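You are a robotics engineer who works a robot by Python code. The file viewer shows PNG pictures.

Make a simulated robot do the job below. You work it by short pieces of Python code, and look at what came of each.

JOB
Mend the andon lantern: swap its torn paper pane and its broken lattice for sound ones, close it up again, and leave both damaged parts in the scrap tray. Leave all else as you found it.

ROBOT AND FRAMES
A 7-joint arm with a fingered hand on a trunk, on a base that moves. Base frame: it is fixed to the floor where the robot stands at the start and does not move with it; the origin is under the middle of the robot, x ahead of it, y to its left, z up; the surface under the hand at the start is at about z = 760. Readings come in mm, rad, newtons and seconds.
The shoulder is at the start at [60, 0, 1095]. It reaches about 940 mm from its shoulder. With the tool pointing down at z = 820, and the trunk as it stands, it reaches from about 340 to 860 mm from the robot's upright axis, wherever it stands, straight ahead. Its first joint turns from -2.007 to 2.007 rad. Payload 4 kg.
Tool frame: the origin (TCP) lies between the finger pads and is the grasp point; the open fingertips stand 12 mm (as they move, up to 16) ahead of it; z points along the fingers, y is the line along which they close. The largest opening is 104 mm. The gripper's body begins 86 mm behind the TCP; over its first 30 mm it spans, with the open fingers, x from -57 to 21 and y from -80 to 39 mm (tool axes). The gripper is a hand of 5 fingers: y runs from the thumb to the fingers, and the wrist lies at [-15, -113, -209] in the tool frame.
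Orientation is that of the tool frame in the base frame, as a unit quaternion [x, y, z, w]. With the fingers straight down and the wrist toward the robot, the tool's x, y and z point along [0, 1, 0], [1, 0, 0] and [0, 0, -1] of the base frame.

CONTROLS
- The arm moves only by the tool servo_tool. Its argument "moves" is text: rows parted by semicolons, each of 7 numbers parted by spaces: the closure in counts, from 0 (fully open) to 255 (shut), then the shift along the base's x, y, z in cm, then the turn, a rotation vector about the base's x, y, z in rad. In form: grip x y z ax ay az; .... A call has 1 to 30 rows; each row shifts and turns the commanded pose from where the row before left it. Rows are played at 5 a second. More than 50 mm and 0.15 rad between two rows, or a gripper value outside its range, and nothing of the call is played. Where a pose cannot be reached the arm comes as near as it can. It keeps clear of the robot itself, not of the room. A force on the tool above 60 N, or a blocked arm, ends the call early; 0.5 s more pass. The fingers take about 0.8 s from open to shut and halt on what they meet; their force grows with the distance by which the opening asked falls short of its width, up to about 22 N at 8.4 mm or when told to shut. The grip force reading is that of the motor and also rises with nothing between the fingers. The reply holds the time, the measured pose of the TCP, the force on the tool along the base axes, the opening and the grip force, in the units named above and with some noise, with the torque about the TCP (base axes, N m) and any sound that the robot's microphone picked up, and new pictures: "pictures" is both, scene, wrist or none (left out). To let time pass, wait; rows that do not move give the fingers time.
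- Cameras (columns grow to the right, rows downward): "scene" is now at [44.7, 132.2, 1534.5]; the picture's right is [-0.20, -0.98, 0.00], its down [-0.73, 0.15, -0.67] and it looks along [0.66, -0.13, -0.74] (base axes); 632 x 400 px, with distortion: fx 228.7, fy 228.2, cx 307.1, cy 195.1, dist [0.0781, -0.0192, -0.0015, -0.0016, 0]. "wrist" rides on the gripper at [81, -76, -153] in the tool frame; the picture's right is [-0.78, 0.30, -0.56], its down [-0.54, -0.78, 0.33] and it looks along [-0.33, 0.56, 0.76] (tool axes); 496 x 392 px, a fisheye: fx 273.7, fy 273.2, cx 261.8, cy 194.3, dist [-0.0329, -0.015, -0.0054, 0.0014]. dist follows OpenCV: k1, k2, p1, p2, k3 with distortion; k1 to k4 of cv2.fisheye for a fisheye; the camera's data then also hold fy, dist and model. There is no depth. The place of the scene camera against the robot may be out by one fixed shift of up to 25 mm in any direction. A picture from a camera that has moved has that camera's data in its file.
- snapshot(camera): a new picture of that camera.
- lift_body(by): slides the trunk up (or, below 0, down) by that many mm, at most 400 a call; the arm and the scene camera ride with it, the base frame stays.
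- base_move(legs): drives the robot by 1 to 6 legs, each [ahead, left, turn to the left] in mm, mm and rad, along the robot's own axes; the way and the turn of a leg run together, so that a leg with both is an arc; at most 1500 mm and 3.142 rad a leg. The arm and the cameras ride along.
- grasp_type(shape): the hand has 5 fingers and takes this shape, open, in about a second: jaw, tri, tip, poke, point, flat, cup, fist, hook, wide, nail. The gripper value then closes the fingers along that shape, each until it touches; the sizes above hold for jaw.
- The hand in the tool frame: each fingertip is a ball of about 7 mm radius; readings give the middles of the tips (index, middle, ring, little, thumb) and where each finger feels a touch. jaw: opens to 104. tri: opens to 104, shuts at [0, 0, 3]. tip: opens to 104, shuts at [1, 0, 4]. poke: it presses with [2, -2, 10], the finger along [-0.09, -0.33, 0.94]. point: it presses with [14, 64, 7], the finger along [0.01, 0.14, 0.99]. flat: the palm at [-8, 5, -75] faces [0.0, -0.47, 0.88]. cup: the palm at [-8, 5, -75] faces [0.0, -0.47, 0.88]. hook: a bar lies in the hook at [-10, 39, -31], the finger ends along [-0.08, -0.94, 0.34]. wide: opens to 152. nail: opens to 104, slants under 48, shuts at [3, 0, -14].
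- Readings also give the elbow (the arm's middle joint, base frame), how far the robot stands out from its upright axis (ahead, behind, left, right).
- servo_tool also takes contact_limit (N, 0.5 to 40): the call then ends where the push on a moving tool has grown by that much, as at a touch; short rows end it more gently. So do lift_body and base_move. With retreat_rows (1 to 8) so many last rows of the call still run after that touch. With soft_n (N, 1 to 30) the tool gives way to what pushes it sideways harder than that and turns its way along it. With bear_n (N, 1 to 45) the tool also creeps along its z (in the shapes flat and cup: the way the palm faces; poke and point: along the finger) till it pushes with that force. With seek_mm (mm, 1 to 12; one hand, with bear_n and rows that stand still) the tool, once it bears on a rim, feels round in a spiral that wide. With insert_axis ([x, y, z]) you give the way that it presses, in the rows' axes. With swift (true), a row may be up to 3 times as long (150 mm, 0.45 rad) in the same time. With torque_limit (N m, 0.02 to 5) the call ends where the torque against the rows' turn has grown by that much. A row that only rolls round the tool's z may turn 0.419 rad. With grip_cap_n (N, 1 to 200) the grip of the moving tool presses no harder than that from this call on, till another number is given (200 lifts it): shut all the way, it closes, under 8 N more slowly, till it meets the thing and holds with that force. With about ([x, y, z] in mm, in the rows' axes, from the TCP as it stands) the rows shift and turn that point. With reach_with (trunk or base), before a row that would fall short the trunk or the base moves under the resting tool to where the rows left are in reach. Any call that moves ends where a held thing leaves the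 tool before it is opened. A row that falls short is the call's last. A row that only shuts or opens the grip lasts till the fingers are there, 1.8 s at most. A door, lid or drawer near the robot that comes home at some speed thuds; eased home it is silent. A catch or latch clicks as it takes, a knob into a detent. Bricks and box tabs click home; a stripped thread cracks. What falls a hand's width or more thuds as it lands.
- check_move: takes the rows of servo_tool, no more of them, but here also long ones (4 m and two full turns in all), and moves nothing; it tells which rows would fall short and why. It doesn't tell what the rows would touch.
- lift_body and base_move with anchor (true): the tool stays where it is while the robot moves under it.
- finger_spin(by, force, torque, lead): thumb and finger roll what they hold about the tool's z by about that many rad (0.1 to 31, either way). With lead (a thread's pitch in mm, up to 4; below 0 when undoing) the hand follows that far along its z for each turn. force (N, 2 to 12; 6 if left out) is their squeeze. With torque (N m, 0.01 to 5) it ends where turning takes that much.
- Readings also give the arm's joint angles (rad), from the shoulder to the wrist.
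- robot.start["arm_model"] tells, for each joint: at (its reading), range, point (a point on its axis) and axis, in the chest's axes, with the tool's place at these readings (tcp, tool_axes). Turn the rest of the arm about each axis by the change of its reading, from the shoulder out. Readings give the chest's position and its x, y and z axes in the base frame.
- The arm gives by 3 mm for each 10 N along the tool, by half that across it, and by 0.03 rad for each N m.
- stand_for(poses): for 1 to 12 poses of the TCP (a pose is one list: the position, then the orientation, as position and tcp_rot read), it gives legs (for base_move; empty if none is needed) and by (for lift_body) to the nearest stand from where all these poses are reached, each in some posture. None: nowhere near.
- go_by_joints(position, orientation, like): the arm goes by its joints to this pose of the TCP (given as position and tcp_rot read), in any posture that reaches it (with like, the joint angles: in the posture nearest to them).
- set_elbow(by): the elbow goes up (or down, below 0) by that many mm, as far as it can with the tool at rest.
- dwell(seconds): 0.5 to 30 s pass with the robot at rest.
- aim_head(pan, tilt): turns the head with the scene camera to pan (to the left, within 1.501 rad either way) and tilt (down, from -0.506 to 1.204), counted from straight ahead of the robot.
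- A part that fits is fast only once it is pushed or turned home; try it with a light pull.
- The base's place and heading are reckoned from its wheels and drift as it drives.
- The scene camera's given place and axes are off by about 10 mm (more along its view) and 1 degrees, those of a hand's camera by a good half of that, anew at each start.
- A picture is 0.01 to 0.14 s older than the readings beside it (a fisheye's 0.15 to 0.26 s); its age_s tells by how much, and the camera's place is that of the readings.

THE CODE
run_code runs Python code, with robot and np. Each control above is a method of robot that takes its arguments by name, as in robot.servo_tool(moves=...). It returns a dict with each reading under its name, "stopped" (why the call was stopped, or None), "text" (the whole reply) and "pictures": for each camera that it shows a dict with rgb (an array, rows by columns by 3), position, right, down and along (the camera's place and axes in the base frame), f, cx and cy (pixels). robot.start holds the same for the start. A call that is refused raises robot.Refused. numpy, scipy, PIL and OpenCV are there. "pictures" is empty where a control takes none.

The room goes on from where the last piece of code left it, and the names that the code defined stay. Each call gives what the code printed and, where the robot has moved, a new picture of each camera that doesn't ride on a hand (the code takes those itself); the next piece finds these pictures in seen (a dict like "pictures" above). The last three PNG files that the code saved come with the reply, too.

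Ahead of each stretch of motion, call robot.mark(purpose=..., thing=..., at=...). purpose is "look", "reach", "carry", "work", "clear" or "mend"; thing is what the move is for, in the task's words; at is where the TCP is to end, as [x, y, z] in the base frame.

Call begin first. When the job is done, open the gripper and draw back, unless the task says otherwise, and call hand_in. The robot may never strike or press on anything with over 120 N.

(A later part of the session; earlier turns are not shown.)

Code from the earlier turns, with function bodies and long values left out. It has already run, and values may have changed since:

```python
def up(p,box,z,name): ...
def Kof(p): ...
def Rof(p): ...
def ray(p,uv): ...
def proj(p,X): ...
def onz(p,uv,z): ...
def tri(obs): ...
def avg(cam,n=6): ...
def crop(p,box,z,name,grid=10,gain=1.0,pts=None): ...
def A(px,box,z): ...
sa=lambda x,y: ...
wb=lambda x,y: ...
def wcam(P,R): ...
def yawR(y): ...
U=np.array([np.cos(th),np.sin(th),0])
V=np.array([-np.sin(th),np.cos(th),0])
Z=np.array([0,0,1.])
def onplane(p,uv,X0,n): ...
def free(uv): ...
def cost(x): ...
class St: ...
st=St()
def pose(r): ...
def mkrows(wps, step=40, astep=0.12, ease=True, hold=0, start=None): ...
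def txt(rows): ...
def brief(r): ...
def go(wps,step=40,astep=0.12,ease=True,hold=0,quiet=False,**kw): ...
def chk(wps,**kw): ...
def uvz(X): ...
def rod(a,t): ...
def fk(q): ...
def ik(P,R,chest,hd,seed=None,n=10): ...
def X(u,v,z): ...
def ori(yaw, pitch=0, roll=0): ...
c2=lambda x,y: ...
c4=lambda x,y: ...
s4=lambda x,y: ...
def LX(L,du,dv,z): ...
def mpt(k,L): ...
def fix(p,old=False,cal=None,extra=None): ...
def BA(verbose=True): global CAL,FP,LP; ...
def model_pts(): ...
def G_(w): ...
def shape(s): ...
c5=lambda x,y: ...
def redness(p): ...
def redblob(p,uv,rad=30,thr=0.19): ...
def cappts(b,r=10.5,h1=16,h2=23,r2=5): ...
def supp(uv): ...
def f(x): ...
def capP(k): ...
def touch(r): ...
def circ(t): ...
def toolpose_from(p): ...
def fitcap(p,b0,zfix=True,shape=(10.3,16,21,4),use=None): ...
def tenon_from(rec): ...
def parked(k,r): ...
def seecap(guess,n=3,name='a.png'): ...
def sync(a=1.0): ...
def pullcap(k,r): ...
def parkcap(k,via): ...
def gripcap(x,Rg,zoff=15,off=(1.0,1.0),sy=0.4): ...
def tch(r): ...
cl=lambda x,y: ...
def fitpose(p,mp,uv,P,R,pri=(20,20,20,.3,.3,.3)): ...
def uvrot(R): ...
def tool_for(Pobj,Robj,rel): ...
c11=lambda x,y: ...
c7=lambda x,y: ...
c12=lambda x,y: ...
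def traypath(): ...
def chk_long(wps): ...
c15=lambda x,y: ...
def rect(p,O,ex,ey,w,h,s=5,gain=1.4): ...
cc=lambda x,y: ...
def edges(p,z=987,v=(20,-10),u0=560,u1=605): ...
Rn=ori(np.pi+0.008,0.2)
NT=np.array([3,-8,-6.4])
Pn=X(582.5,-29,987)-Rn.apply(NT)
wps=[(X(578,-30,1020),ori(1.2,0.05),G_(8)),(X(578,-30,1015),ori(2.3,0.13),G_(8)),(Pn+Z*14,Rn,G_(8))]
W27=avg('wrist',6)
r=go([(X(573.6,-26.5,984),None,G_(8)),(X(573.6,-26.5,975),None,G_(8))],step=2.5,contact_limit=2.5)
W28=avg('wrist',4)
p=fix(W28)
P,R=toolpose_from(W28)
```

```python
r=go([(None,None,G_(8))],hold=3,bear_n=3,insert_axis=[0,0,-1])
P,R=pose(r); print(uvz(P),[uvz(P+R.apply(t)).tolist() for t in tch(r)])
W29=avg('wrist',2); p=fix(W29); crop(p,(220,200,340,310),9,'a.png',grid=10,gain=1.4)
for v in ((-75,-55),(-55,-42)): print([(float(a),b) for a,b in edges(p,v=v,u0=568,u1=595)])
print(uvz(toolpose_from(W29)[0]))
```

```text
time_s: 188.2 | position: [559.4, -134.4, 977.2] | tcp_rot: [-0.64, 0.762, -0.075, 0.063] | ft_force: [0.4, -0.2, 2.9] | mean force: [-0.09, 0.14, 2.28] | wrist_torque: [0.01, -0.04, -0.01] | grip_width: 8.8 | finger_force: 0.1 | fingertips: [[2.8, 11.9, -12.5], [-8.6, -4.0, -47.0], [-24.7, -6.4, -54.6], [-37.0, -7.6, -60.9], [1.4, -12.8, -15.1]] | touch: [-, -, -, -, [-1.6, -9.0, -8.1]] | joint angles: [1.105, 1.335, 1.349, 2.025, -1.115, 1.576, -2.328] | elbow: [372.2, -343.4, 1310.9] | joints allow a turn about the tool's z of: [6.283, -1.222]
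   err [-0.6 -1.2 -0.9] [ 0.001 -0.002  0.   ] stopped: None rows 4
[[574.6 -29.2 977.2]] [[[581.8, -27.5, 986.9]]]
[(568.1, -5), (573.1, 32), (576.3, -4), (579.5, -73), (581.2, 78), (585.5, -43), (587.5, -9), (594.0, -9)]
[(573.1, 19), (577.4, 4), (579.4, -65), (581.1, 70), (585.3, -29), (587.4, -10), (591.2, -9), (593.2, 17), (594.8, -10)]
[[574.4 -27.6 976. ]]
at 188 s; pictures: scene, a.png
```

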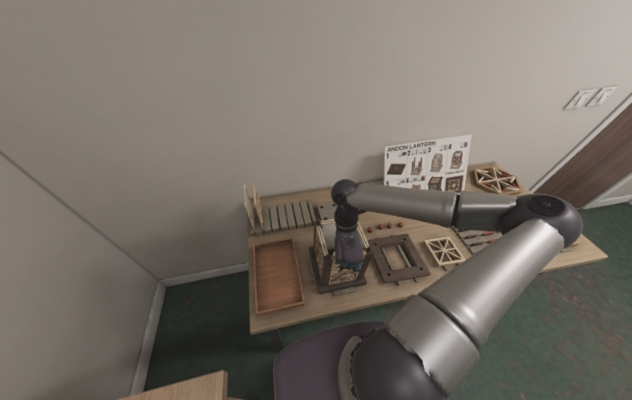

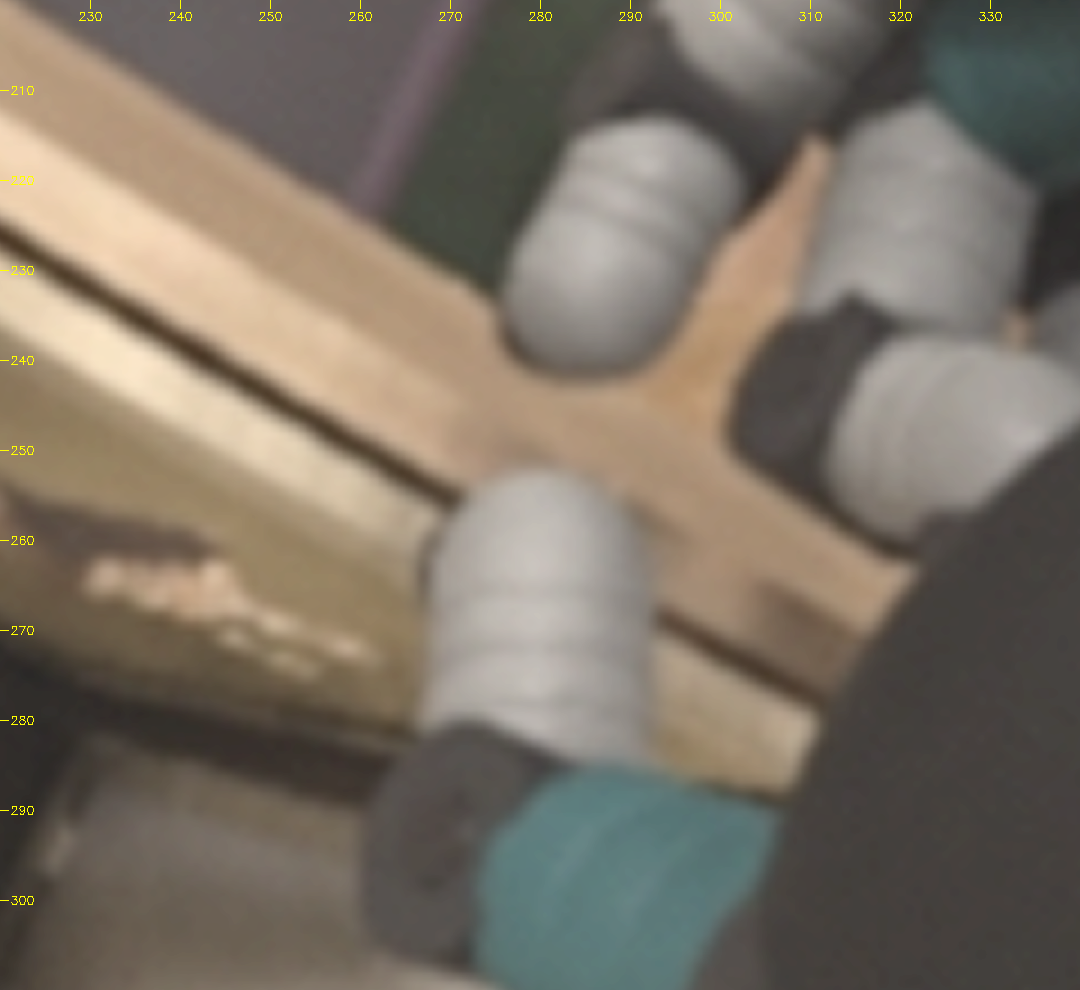

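```python
robot.mark(purpose='work',thing='broken lattice: nail pinch',at=list(st.P.round()))
r=go([(None,None,255)],hold=6,bear_n=3.5,insert_axis=[0,0,-1],grip_cap_n=7)
P,R=pose(r); print(uvz(P),[uvz(P+R.apply(t)).tolist() for t in tch(r)])
W30=avg('wrist',3); p=fix(W30); crop(p,(220,200,340,310),9,'a.png',grid=10,gain=1.4); crop(p,(120,70,400,392),3.5,'b.png',grid=20,gain=1.3)
for v in ((-75,-55),(-55,-42)): print([(float(a),b) for a,b in edges(p,v=v,u0=562,u1=595)])
print(uvz(toolpose_from(W30)[0]))
```

```text
time_s: 190.8 | position: [559.3, -134.4, 977.0] | tcp_rot: [-0.639, 0.763, -0.075, 0.062] | ft_force: [0.6, -0.6, 2.3] | mean force: [0.08, 0.31, 3.32] | wrist_torque: [0.01, 0.0, 0.02] | grip_width: 1.5 | finger_force: 6.8 | fingertips: [[3.4, 5.1, -13.5], [-8.0, -2.7, -59.3], [-24.6, -3.7, -65.3], [-36.8, -4.6, -70.7], [3.2, -10.2, -15.1]] | touch: [[0.6, 0.4, -8.9], -, -, -, [-0.7, -5.3, -8.1]] | joint angles: [1.105, 1.333, 1.347, 2.025, -1.114, 1.574, -2.328] | elbow: [372.2, -343.4, 1310.9] | joints allow a turn about the tool's z of: [6.283, -1.222]
   err [-0.1  0.  -0.2] [-0.001  0.002 -0.003] stopped: None rows 7
[[574.5 -29.2 977. ]] [[[572.4, -29.8, 985.7]], [[578.1, -28.5, 986.0]]]
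[(566.1, 33), (568.2, -5), (573.3, 32), (576.2, -4), (579.6, -76), (581.2, 83), (585.4, -44), (587.4, -10), (594.0, -8)]
[(565.9, 39), (567.9, -5), (573.1, 18), (577.5, 5), (579.5, -66), (581.0, 75), (585.2, -29), (587.2, -10), (591.2, -8), (593.2, 19), (594.7, -15)]
[[574.3 -27.6 975.8]]
at 191 s; pictures: scene, a.png, b.png
```

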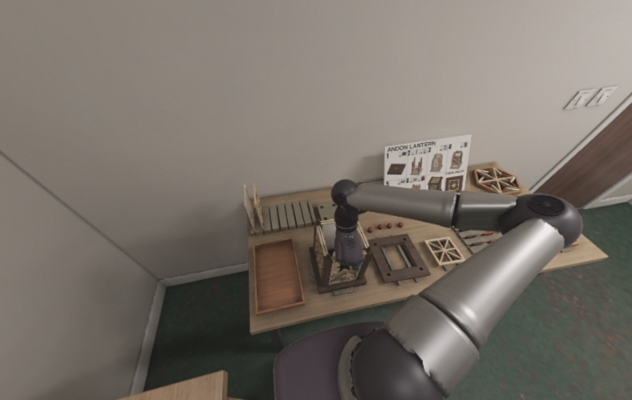

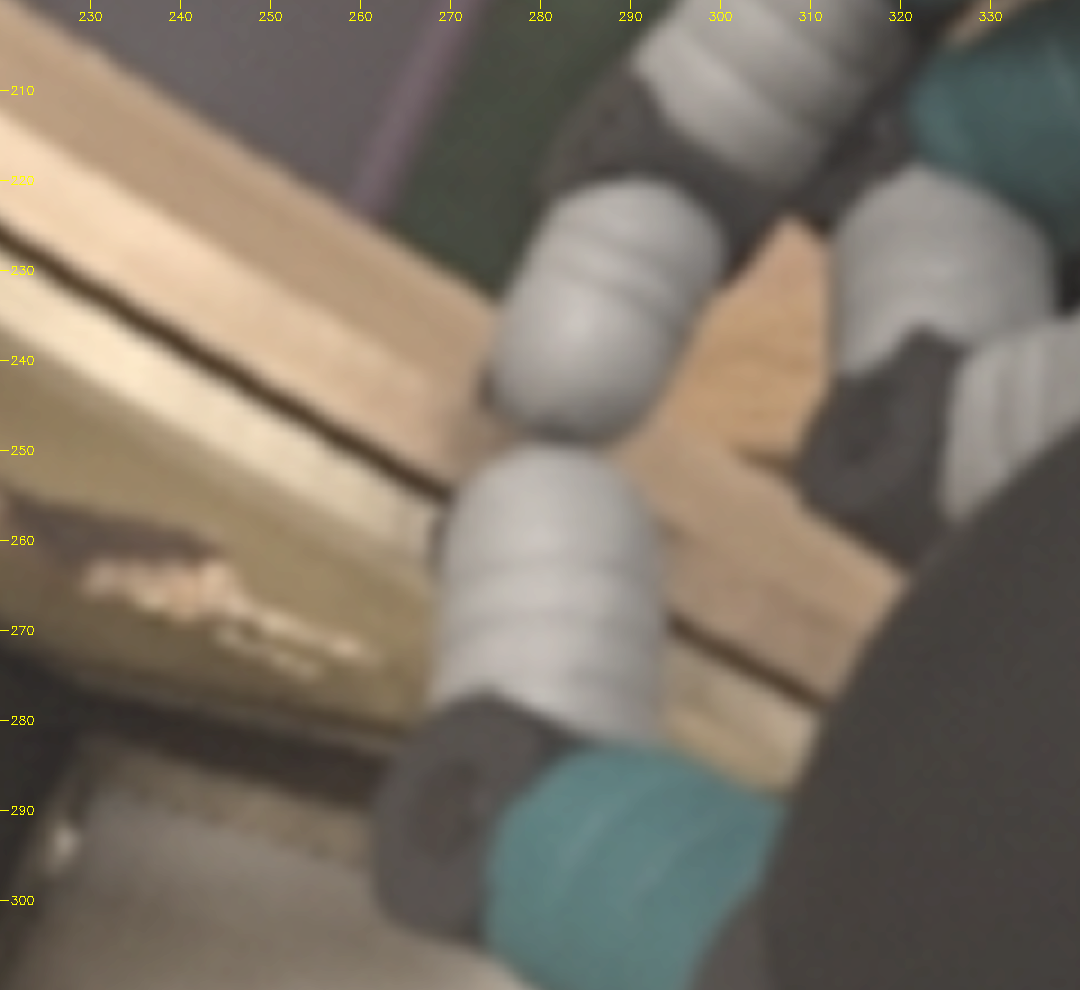

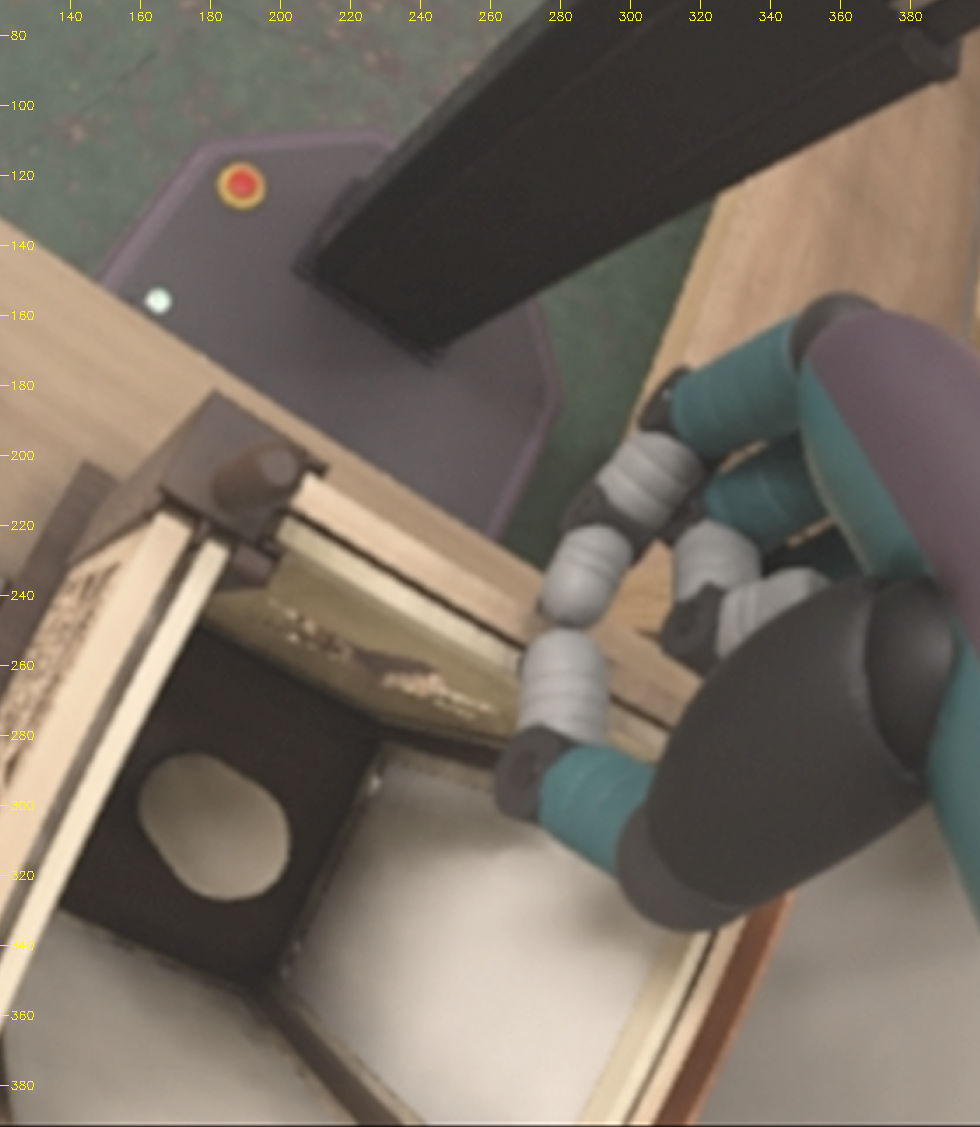

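```python
r=go([(None,None,255)],hold=4,bear_n=8,insert_axis=[0,0,-1])
P,R=pose(r); print(uvz(P),[uvz(P+R.apply(t)).tolist() for t in tch(r)])
W31=avg('wrist',2); p=fix(W31); crop(p,(220,200,340,310),9,'b.png',grid=10,gain=1.4)
print([(float(a),b) for a,b in edges(p,v=(-75,-55),u0=562,u1=595)])
r=go([(st.P+Z*9,None,255)],step=2.5,contact_limit=None or 20)
P,R=pose(r); print(uvz(P),[uvz(P+R.apply(t)).tolist() for t in tch(r)])
W32=avg('wrist',2); p=fix(W32); crop(p,(160,180,340,310),6,'a.png',grid=10,gain=1.4)
```

```text
time_s: 191.9 | position: [558.9, -133.7, 977.5] | tcp_rot: [-0.639, 0.763, -0.077, 0.062] | ft_force: [-0.3, -1.7, 7.7] | mean force: [-0.03, -0.37, 6.57] | wrist_torque: [0.05, -0.04, 0.0] | grip_width: 2.4 | finger_force: 7.6 | fingertips: [[3.7, 4.4, -15.9], [-8.0, -2.7, -59.3], [-24.9, -4.3, -66.5], [-36.8, -4.6, -70.7], [3.2, -10.2, -15.1]] | touch: [[-0.4, 0.2, -9.2], -, -, -, [-1.1, -6.1, -7.7]] | joint angles: [1.103, 1.333, 1.346, 2.025, -1.115, 1.573, -2.327] | elbow: [371.1, -342.3, 1309.7] | joints allow a turn about the tool's z of: [6.283, -1.222]
   err [-0.4  0.7  0.5] [-0.003 -0.003 -0.   ] stopped: None rows 5
[[574.  -28.6 977.5]] [[[571.9, -28.2, 986.5]], [[578.4, -27.4, 986.2]]]
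[(566.0, 37), (568.0, -6), (573.0, 37), (576.2, -4), (579.4, -87), (580.9, 94), (585.2, -49), (587.2, -11), (594.0, -9)]
time_s: 193.5 | position: [560.7, -131.6, 980.8] | tcp_rot: [-0.639, 0.763, -0.075, 0.061] | ft_force: [0.2, -0.5, 0.4] | wrist_torque: [0.0, 0.0, 0.01] | grip_width: 0.0 | finger_force: 6.7 | fingertips: [[3.8, 3.0, -14.2], [-8.0, -2.7, -59.3], [-24.9, -4.3, -66.5], [-36.8, -4.6, -70.7], [1.9, -7.6, -16.2]] | joint angles: [1.101, 1.325, 1.353, 2.023, -1.103, 1.576, -2.328] | elbow: [371.4, -340.2, 1312.4] | joints allow a turn about the tool's z of: [3.316, -1.222] | stopped in row 5: the held thing left the tool; the commanded pose is now the measured one
   err [ 1.8  2.1 -5.7] [0.002 0.004 0.   ] stopped: stopped in row 5: the held thing left the tool; the commanded pose is now the measured one rows 5
[[575.3 -26.2 980.8]] []
at 193 s; pictures: scene, b.png, a.png
```

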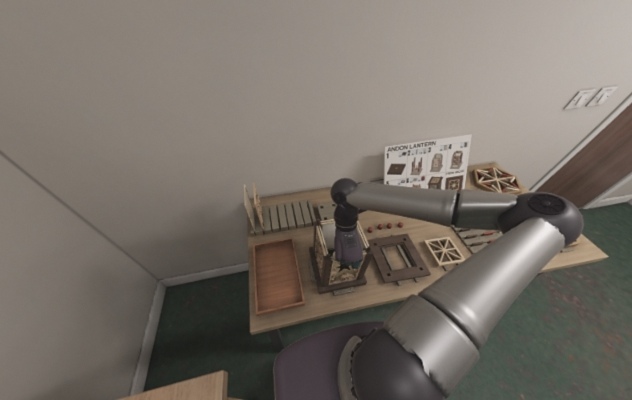

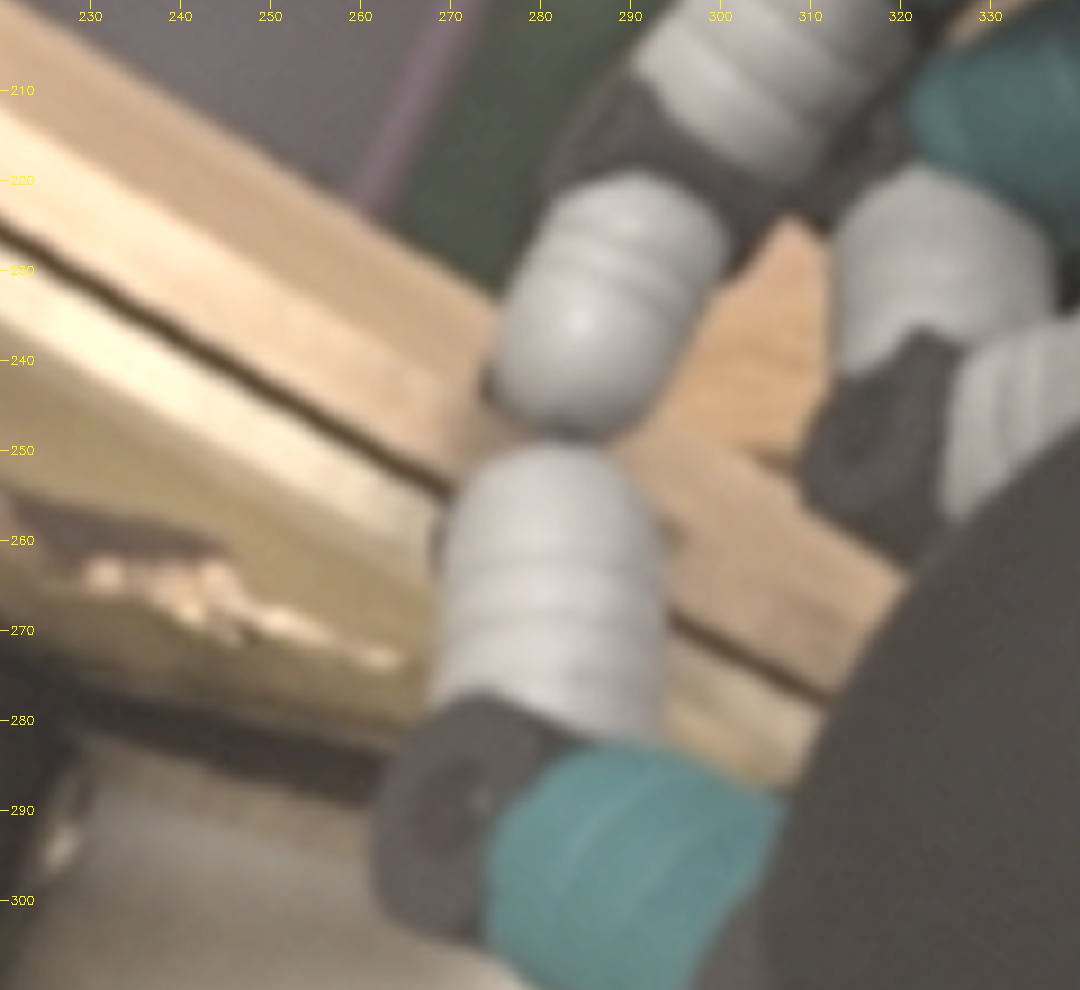

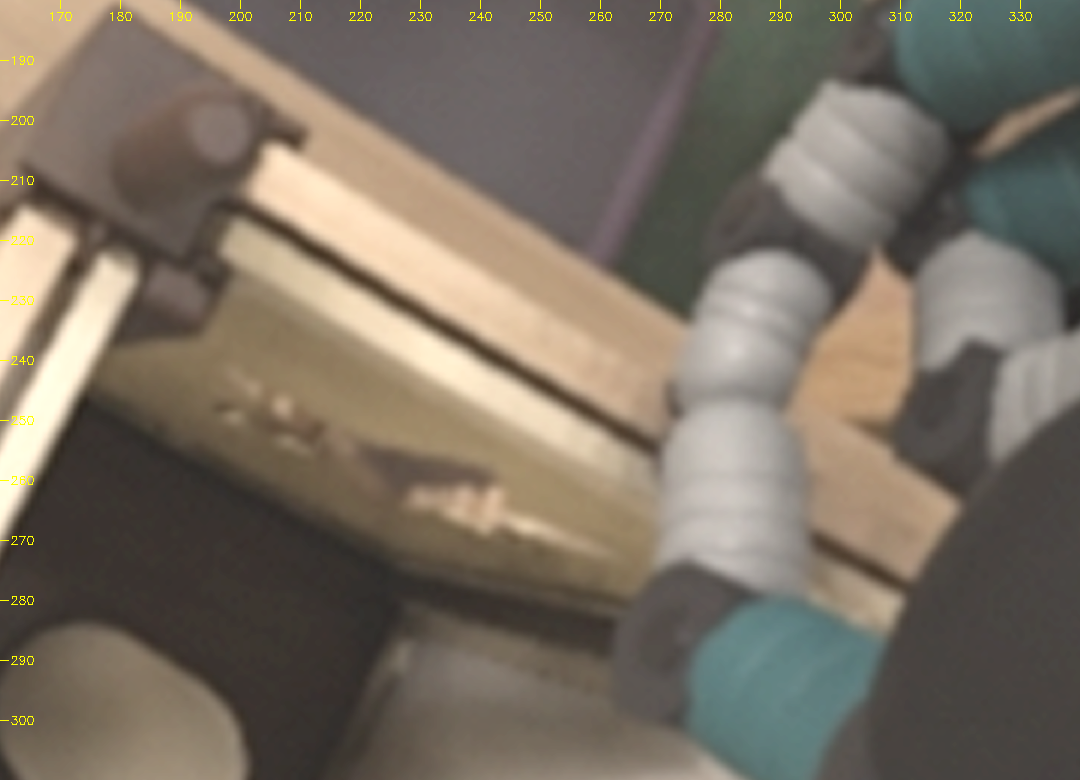

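```python
robot.mark(purpose='mend',thing='broken lattice and torn pane: grip anew at the left corner',at=list(X(579,-2,981).round()))
sync(1.0); Rg=ori(0.008)
r=go([(st.P+Z*18,ori(np.pi-0.1,0.17),G_(14)),(X(578,-22,1022),ori(2.0,0.1),None),(X(578,-10,1028),ori(1.0,0.03),None),(X(578,-2,1024),Rg,None)],astep=0.14,quiet=True,grip_cap_n=200)
r=shape('tri')
r=go([(X(578,-2,1004),Rg,G_(16))],step=7,hold=2)
W33=avg('wrist',4); p=fix(W33); crop(p,(170,150,330,310),6.5,'a.png',grid=10,gain=1.5)
print(uvz(toolpose_from(W33)[0])); print([(float(a),b) for a,b in edges(p,v=(22,12),u0=562,u1=595)])
```

```text
err [-0.7 -1.9 -0.2] [-0.003  0.003  0.   ] stopped: None rows 24
time_s: 199.8 | position: [567.1, -110.1, 1023.8] | tcp_rot: [0.767, 0.642, -0.002, 0.0] | ft_force: [-0.8, -1.0, 0.2] | wrist_torque: [-0.03, -0.02, -0.01] | grip_width: 93.5 | finger_force: 0.0 | fingertips: [[8.0, 56.9, 3.1], [-10.3, 54.0, 4.3], [-24.7, -7.1, -55.7], [-36.0, -7.7, -62.0], [0.7, -57.0, 2.5]] | joint angles: [0.925, 0.314, 0.67, 2.574, -0.045, -0.297, -0.307] | elbow: [326.1, -113.7, 1558.8]
time_s: 201.7 | position: [566.8, -109.1, 1003.5] | tcp_rot: [0.766, 0.643, -0.003, 0.0] | ft_force: [0.3, -0.4, 0.1] | mean force: [-0.05, -0.17, -0.11] | wrist_torque: [-0.02, -0.01, 0.01] | grip_width: 18.5 | finger_force: 4.8 | fingertips: [[8.8, 13.3, 4.7], [-8.6, 14.5, 3.7], [-24.5, -6.9, -55.8], [-36.0, -7.7, -62.0], [0.3, -17.0, 2.7]] | joint angles: [0.84, 0.415, 0.579, 2.578, 0.0, -0.4, -0.382] | elbow: [354.8, -134.9, 1548.3] | joints allow a turn about the tool's z of: [6.109, -4.189]
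   err [-1.  -0.8 -0.5] [-0.004  0.005  0.003] stopped: None rows 6
[[ 576.3   -3.5 1003.3]]
[(565.0, 9), (570.7, 14), (576.9, -38), (579.1, 45), (583.4, -27), (594.8, -25)]
at 202 s; pictures: scene, a.png
```

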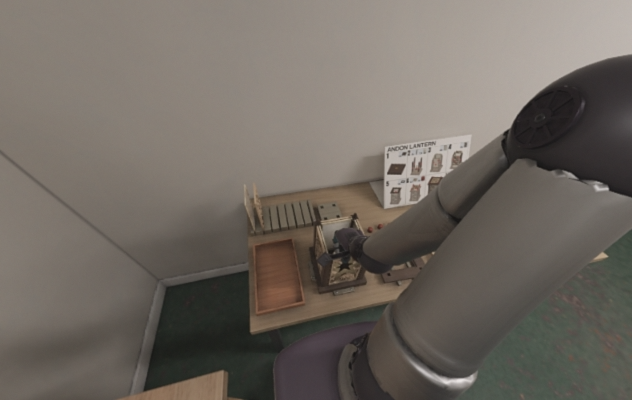

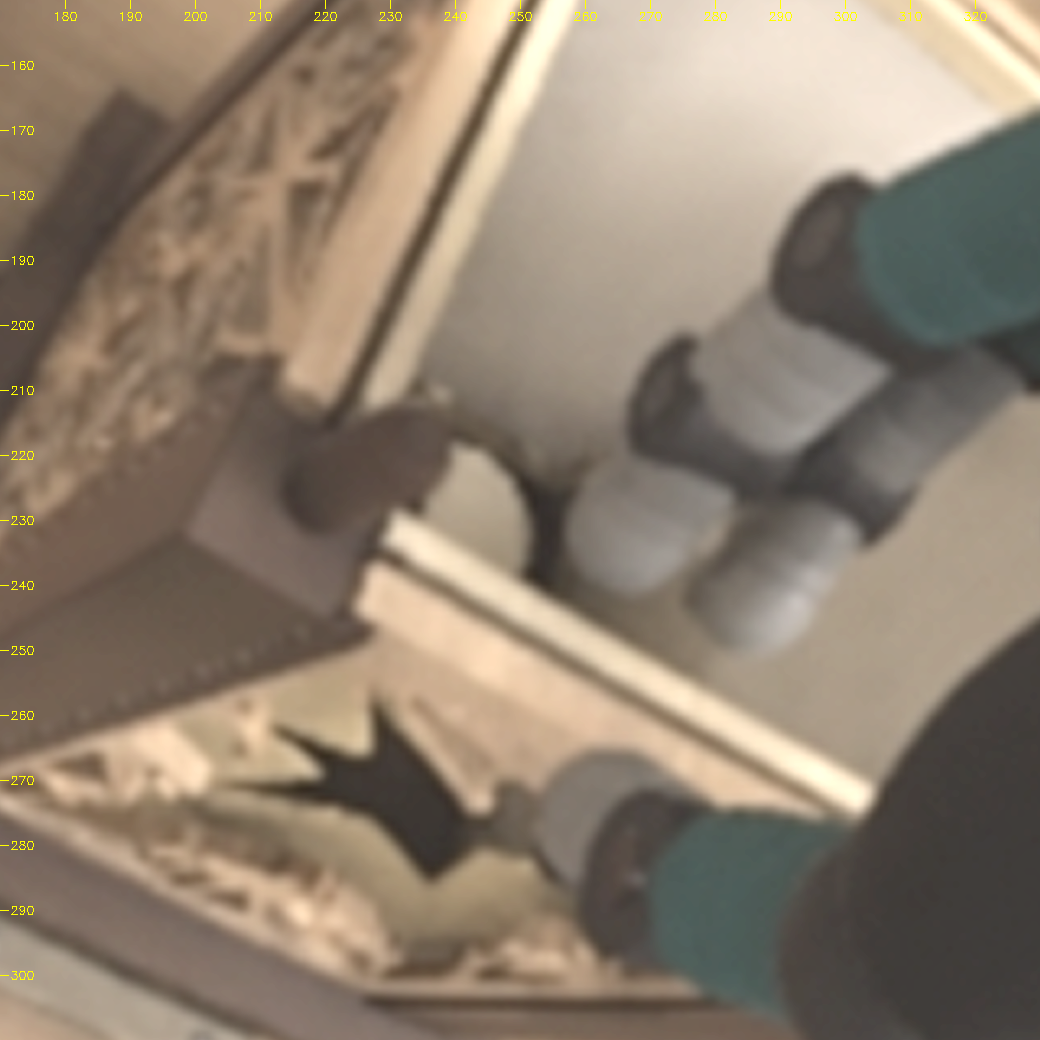

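```python
sync(1.0)
r=go([(st.P+U*1.2-Z*22.5,Rg,G_(16))],step=7,contact_limit=3,quiet=True); print(uvz(r['position']),r['fingertips'],r.get('touch'))
W34=avg('wrist',2)
robot.mark(purpose='work',thing='left front post: ease outward',at=list(X(577,14,981).round()))
r=go([(st.P-U*1.2+V*17,Rg,G_(16))],step=3,contact_limit=2.5)
W35=avg('wrist',3); crop(fix(W34),(170,150,330,310),6.5,'b.png',grid=10,gain=1.5); p=fix(W35); crop(p,(170,150,330,310),6.5,'a.png',grid=10,gain=1.5)
print(uvz(toolpose_from(W35)[0])); print([(float(a),b) for a,b in edges(p,v=(26,22),u0=562,u1=595)])
```

```text
err [ 0.3 -0.1  0.6] [ 0.006 -0.001  0.001] stopped: None rows 5
[[578.7  -3.  981.6]] [[8.3, 14.9, 3.9], [-8.6, 14.5, 3.7], [-24.8, -7.0, -55.8], [-36.4, -8.4, -62.0], [-0.2, -15.4, 2.6]] None
time_s: 205.4 | position: [570.0, -92.1, 981.8] | tcp_rot: [0.766, 0.642, 0.002, -0.002] | ft_force: [0.1, 0.3, -0.9] | wrist_torque: [0.02, 0.01, -0.02] | grip_width: 15.4 | finger_force: 0.0 | fingertips: [[8.3, 14.9, 3.9], [-8.6, 14.5, 3.7], [-24.8, -7.0, -55.8], [-36.4, -8.4, -62.0], [-0.2, -15.4, 2.6]] | joint angles: [0.714, 0.534, 0.518, 2.58, 0.084, -0.532, -0.433] | elbow: [387.5, -151.8, 1526.1] | joints allow a turn about the tool's z of: [6.109, -4.189]
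   err [0.1 0.3 0.8] [ 0.006 -0.001  0.001] stopped: None rows 7
[[577.1  14.5 979.2]]
[(563.9, 7), (569.7, 31), (575.9, -41), (578.1, 13), (582.1, -13), (583.9, 5), (594.3, -14)]
at 205 s; pictures: scene, b.png, a.png
```

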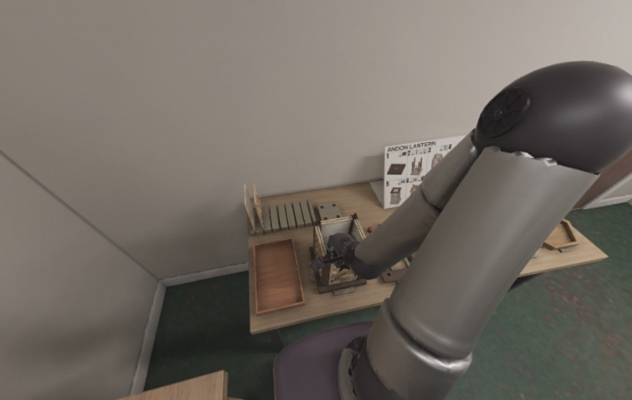

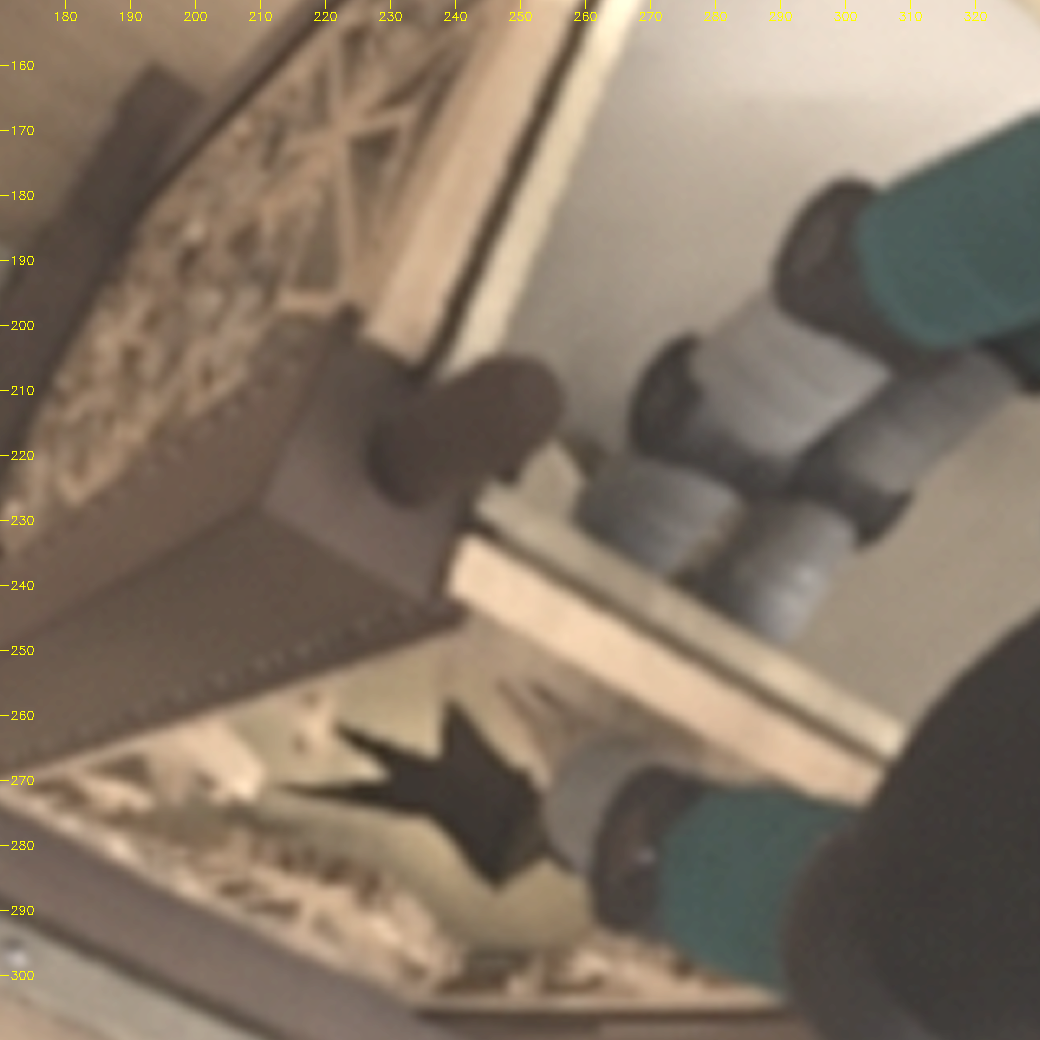

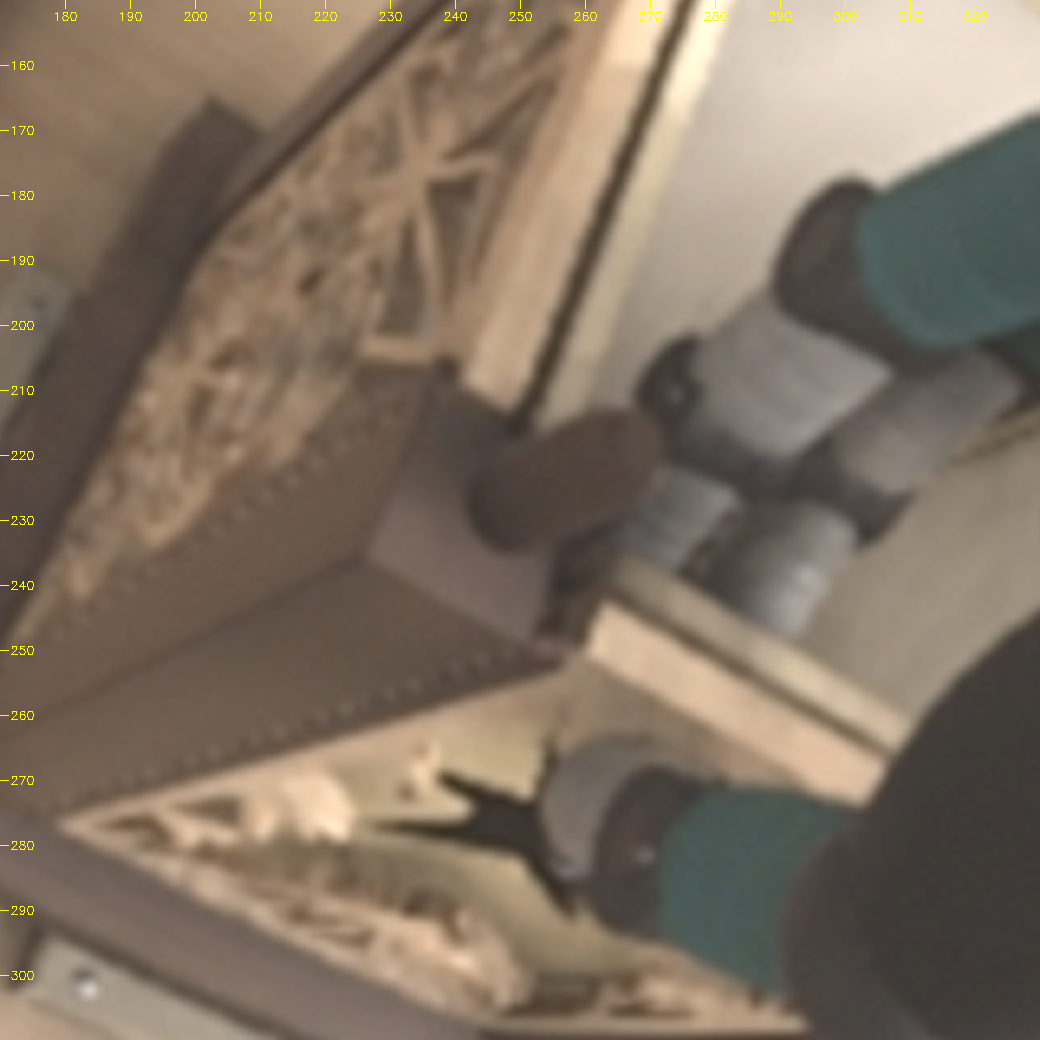

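```python
c3=lambda x,y:A((x,y),(170,150),6.5)
print(uvz(onz(fix(W34),[c3(262,503),c3(450,588),c3(468,535),c3(487,481)],987)).tolist(),uvz(toolpose_from(W34)[0]))
print(uvz(onz(fix(W35),[c3(365,555),c3(586,652),c3(603,601),c3(622,555),c3(557,645),c3(528,645)],987)).tolist())
crop(fix(W35),(235,215,285,265),20,'a.png',grid=10,gain=2.2)
```

```text
[[568.6, 47.2, 987.0], [571.1, 26.8, 987.0], [577.0, 27.1, 987.0], [583.2, 27.3, 987.0]] [[578.6  -2.9 981.6]]
[[567.0, 54.2, 987.0], [570.0, 29.2, 987.0], [575.8, 29.4, 987.0], [581.4, 29.0, 987.0], [569.1, 32.5, 987.0], [567.5, 35.4, 987.0]]
at 205 s; pictures: a.png
```

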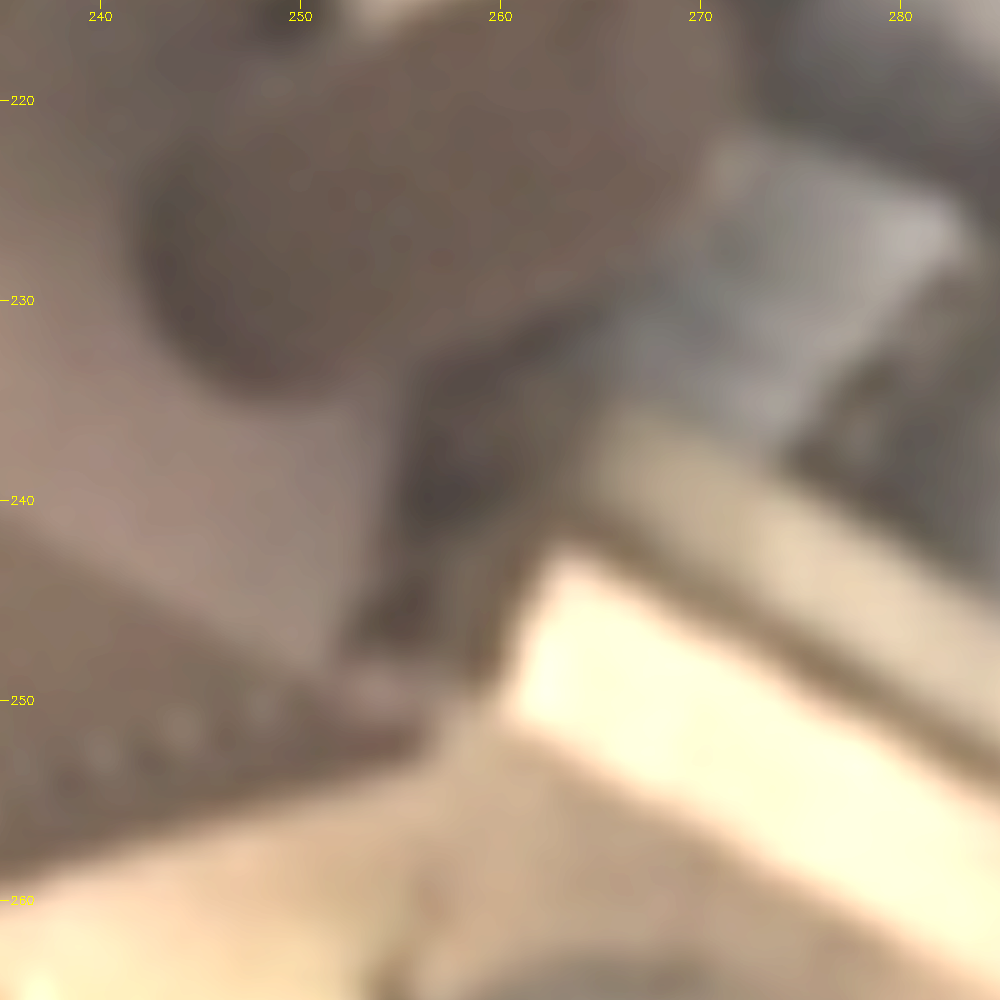

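```python
r=go([(st.P+V*2.3,Rg,G_(16))],step=2,quiet=True)
robot.mark(purpose='work',thing='broken lattice and torn pane: pinch at the corner',at=list(st.P.round()))
r=go([(st.P+U*1.5,None,255)],hold=4,grip_cap_n=8.5)
W36=avg('wrist',3); p=fix(W36); crop(p,(170,150,330,310),6.5,'a.png',grid=10,gain=1.5)
print(uvz(toolpose_from(W36)[0])); print([(float(a),b) for a,b in edges(p,v=(24,18),u0=562,u1=595)]); print([(float(a),b) for a,b in edges(p,v=(10,2),u0=562,u1=595)])
```

```text
err [0.2 0.3 1.1] [ 0.006 -0.001  0.001] stopped: None rows 2
time_s: 207.8 | position: [571.8, -89.9, 981.7] | tcp_rot: [0.766, 0.642, 0.002, -0.002] | ft_force: [0.0, -0.2, -0.5] | mean force: [-0.04, -0.01, 0.22] | wrist_torque: [0.02, 0.0, -0.01] | grip_width: 6.7 | finger_force: 8.3 | fingertips: [[8.8, 9.7, 4.2], [-8.3, 10.3, 3.4], [-24.7, -6.6, -62.6], [-36.0, -7.1, -67.9], [0.0, -12.5, 3.0]] | touch: [[10.1, 5.7, 4.6], [-9.0, 5.0, 5.0], -, -, [0.2, -6.4, 3.0]] | joint angles: [0.695, 0.536, 0.515, 2.574, 0.101, -0.534, -0.436] | elbow: [391.8, -154.2, 1529.1] | joints allow a turn about the tool's z of: [6.109, -4.189]
   err [-0.   0.5  0.7] [ 0.006 -0.001  0.001] stopped: None rows 5
[[580.7  15.4 980.5]]
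[(571.4, 4), (573.9, 34), (579.8, -26), (581.4, 27), (585.3, -29), (589.9, 4), (594.3, -15)]
[(574.4, 23), (579.8, -20), (581.4, 31), (585.3, -23), (590.1, 7), (592.3, -9)]
at 208 s; pictures: scene, a.png
```

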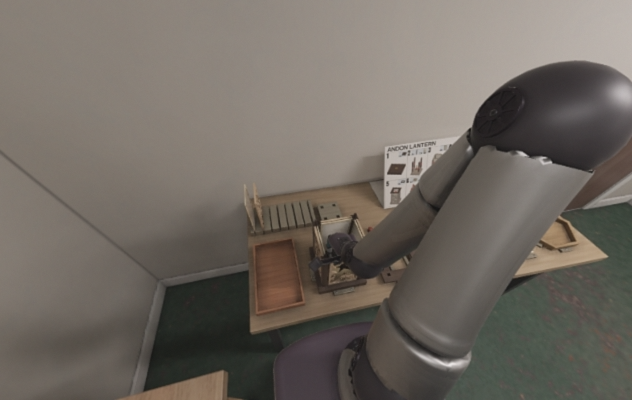

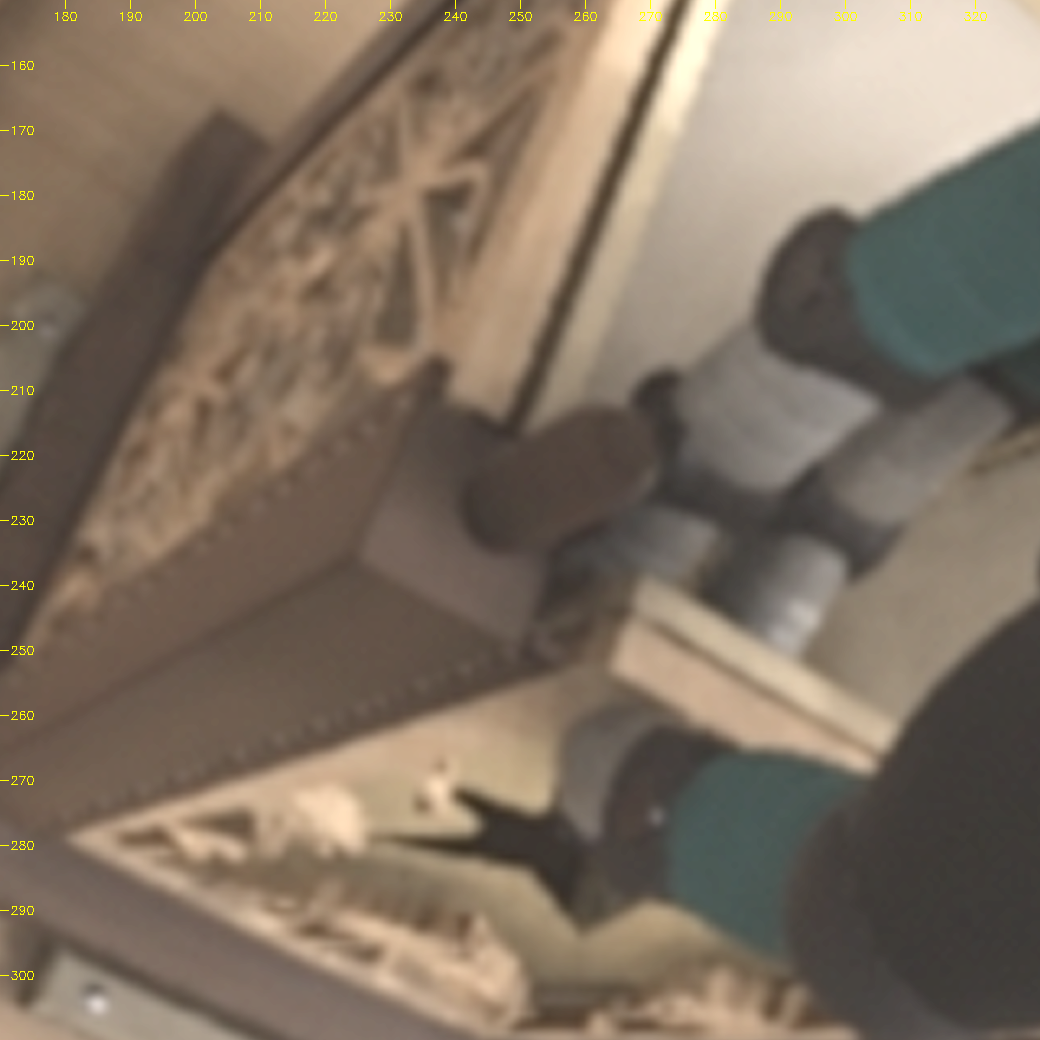

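```python
r=go([(st.P+Z*8,None,255)],step=2.5,contact_limit=6,hold=3)
W37=avg('wrist',3); p=fix(W37); crop(p,(170,150,330,310),6.5,'a.png',grid=10,gain=1.5)
S37=avg('scene',4); crop(fix(S37),(300,200,385,300),8,'b.png',gain=1.3)
print(uvz(toolpose_from(W37)[0]))
```

```text
time_s: 212.1 | position: [573.3, -90.2, 988.4] | tcp_rot: [0.766, 0.642, 0.002, -0.002] | ft_force: [0.2, -0.3, -3.3] | mean force: [-0.03, -0.47, -1.9] | wrist_torque: [-0.03, 0.0, -0.01] | grip_width: 6.6 | finger_force: 8.0 | fingertips: [[8.8, 9.7, 4.2], [-8.3, 10.3, 3.4], [-25.1, -4.0, -66.8], [-37.6, -5.6, -70.6], [0.0, -12.5, 3.0]] | touch: [[10.3, 5.6, 4.2], [-9.0, 5.6, 4.5], -, -, [0.2, -5.8, 2.9]] | joint angles: [0.707, 0.494, 0.531, 2.58, 0.099, -0.497, -0.421] | elbow: [384.7, -142.7, 1534.8] | joints allow a turn about the tool's z of: [6.109, -4.189]
   err [ 1.5  0.2 -0.6] [ 0.006 -0.001  0.001] stopped: None rows 8
[[579.5  16.1 988. ]]
at 214 s; pictures: scene, a.png, b.png
```

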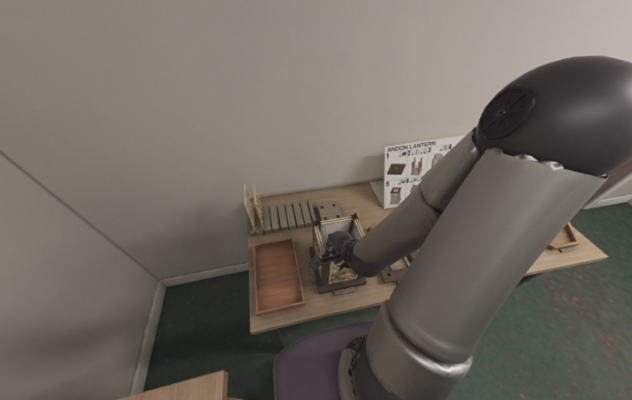

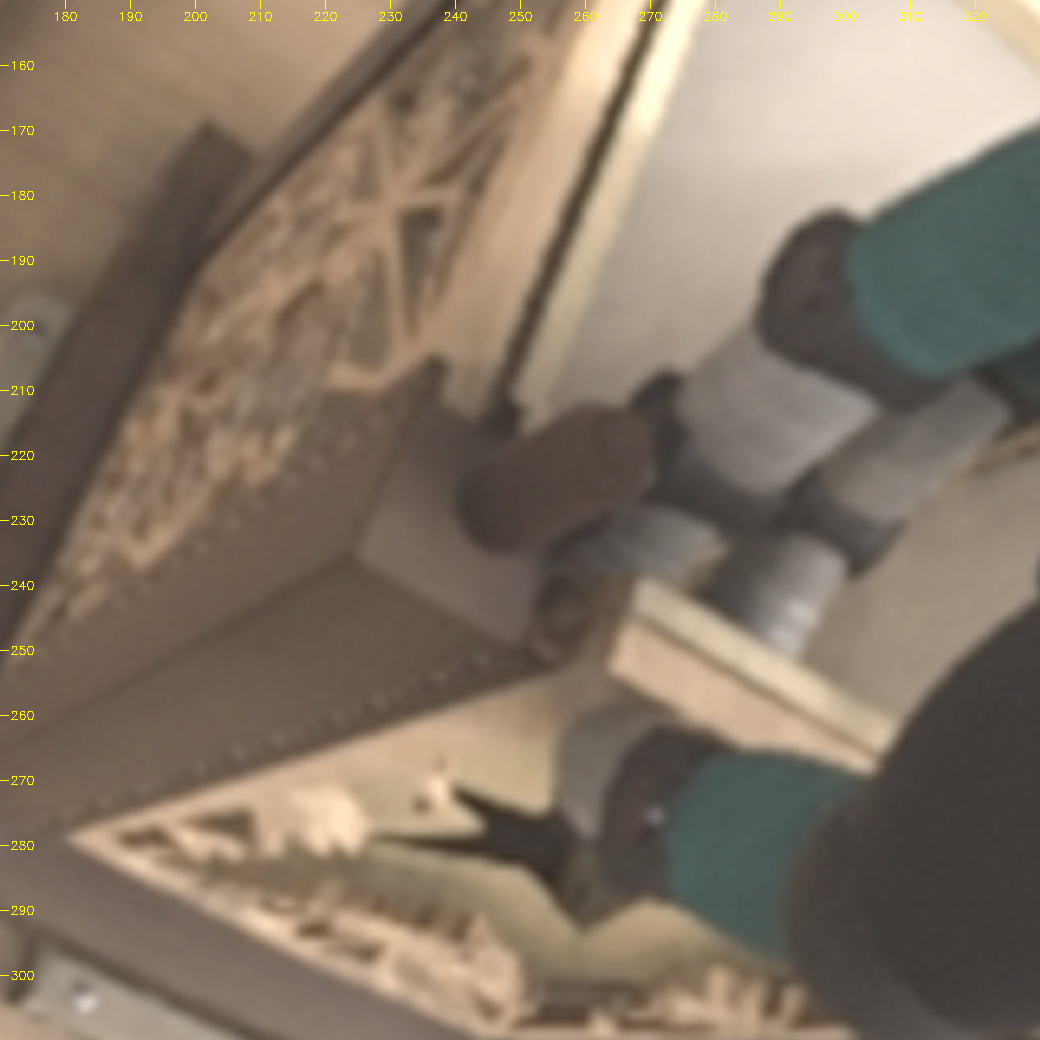

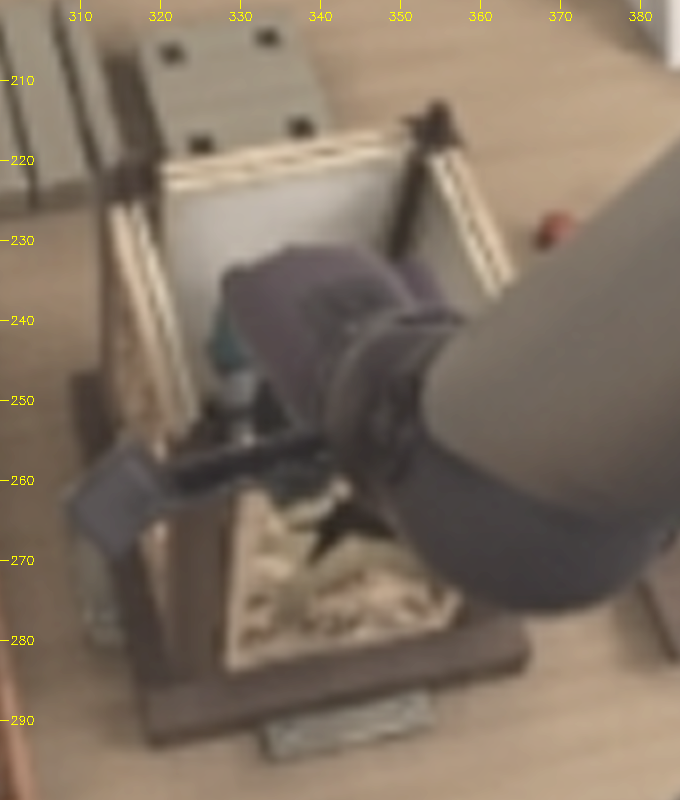

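```python
robot.mark(purpose='mend',thing='front posts, back down into the base',at=list((st.P-Z*8).round()))
r=go([(st.P-Z*8,None,255)],step=3,quiet=True)
W38=avg('wrist',1)
r=go([(None,None,255)],hold=5,bear_n=9,insert_axis=[0,0,-1])
W39=avg('wrist',2); crop(fix(W38),(230,210,310,290),10,'a.png',grid=10,gain=1.6); crop(fix(W39),(230,210,310,290),10,'b.png',grid=10,gain=1.6)
print(uvz(toolpose_from(W38)[0]),uvz(toolpose_from(W39)[0]))
```

```text
err [1.4 1.5 0.5] [ 0.006 -0.001  0.001] stopped: None rows 4
time_s: 217.2 | position: [572.9, -88.6, 977.9] | tcp_rot: [0.767, 0.642, 0.002, 0.0] | ft_force: [-1.1, -1.5, 7.1] | mean force: [-0.44, -1.04, 5.35] | wrist_torque: [0.02, -0.04, -0.01] | grip_width: 6.9 | finger_force: 8.9 | fingertips: [[8.8, 9.7, 4.2], [-8.3, 10.3, 3.4], [-25.1, -4.0, -66.8], [-37.6, -5.6, -70.6], [0.0, -12.5, 3.0]] | touch: [[10.4, 6.3, 3.9], [-9.0, 5.1, 4.6], -, -, [-0.3, -7.0, 2.8]] | joint angles: [0.679, 0.559, 0.504, 2.573, 0.105, -0.557, -0.44] | elbow: [396.6, -155.0, 1524.1] | joints allow a turn about the tool's z of: [6.109, -4.363]
   err [ 1.1  1.8 -3.1] [ 0.003 -0.003  0.   ] stopped: None rows 6
[[579.7  17.6 980.7]] [[580.1  18.1 976.7]]
at 218 s; pictures: scene, a.png, b.png
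```

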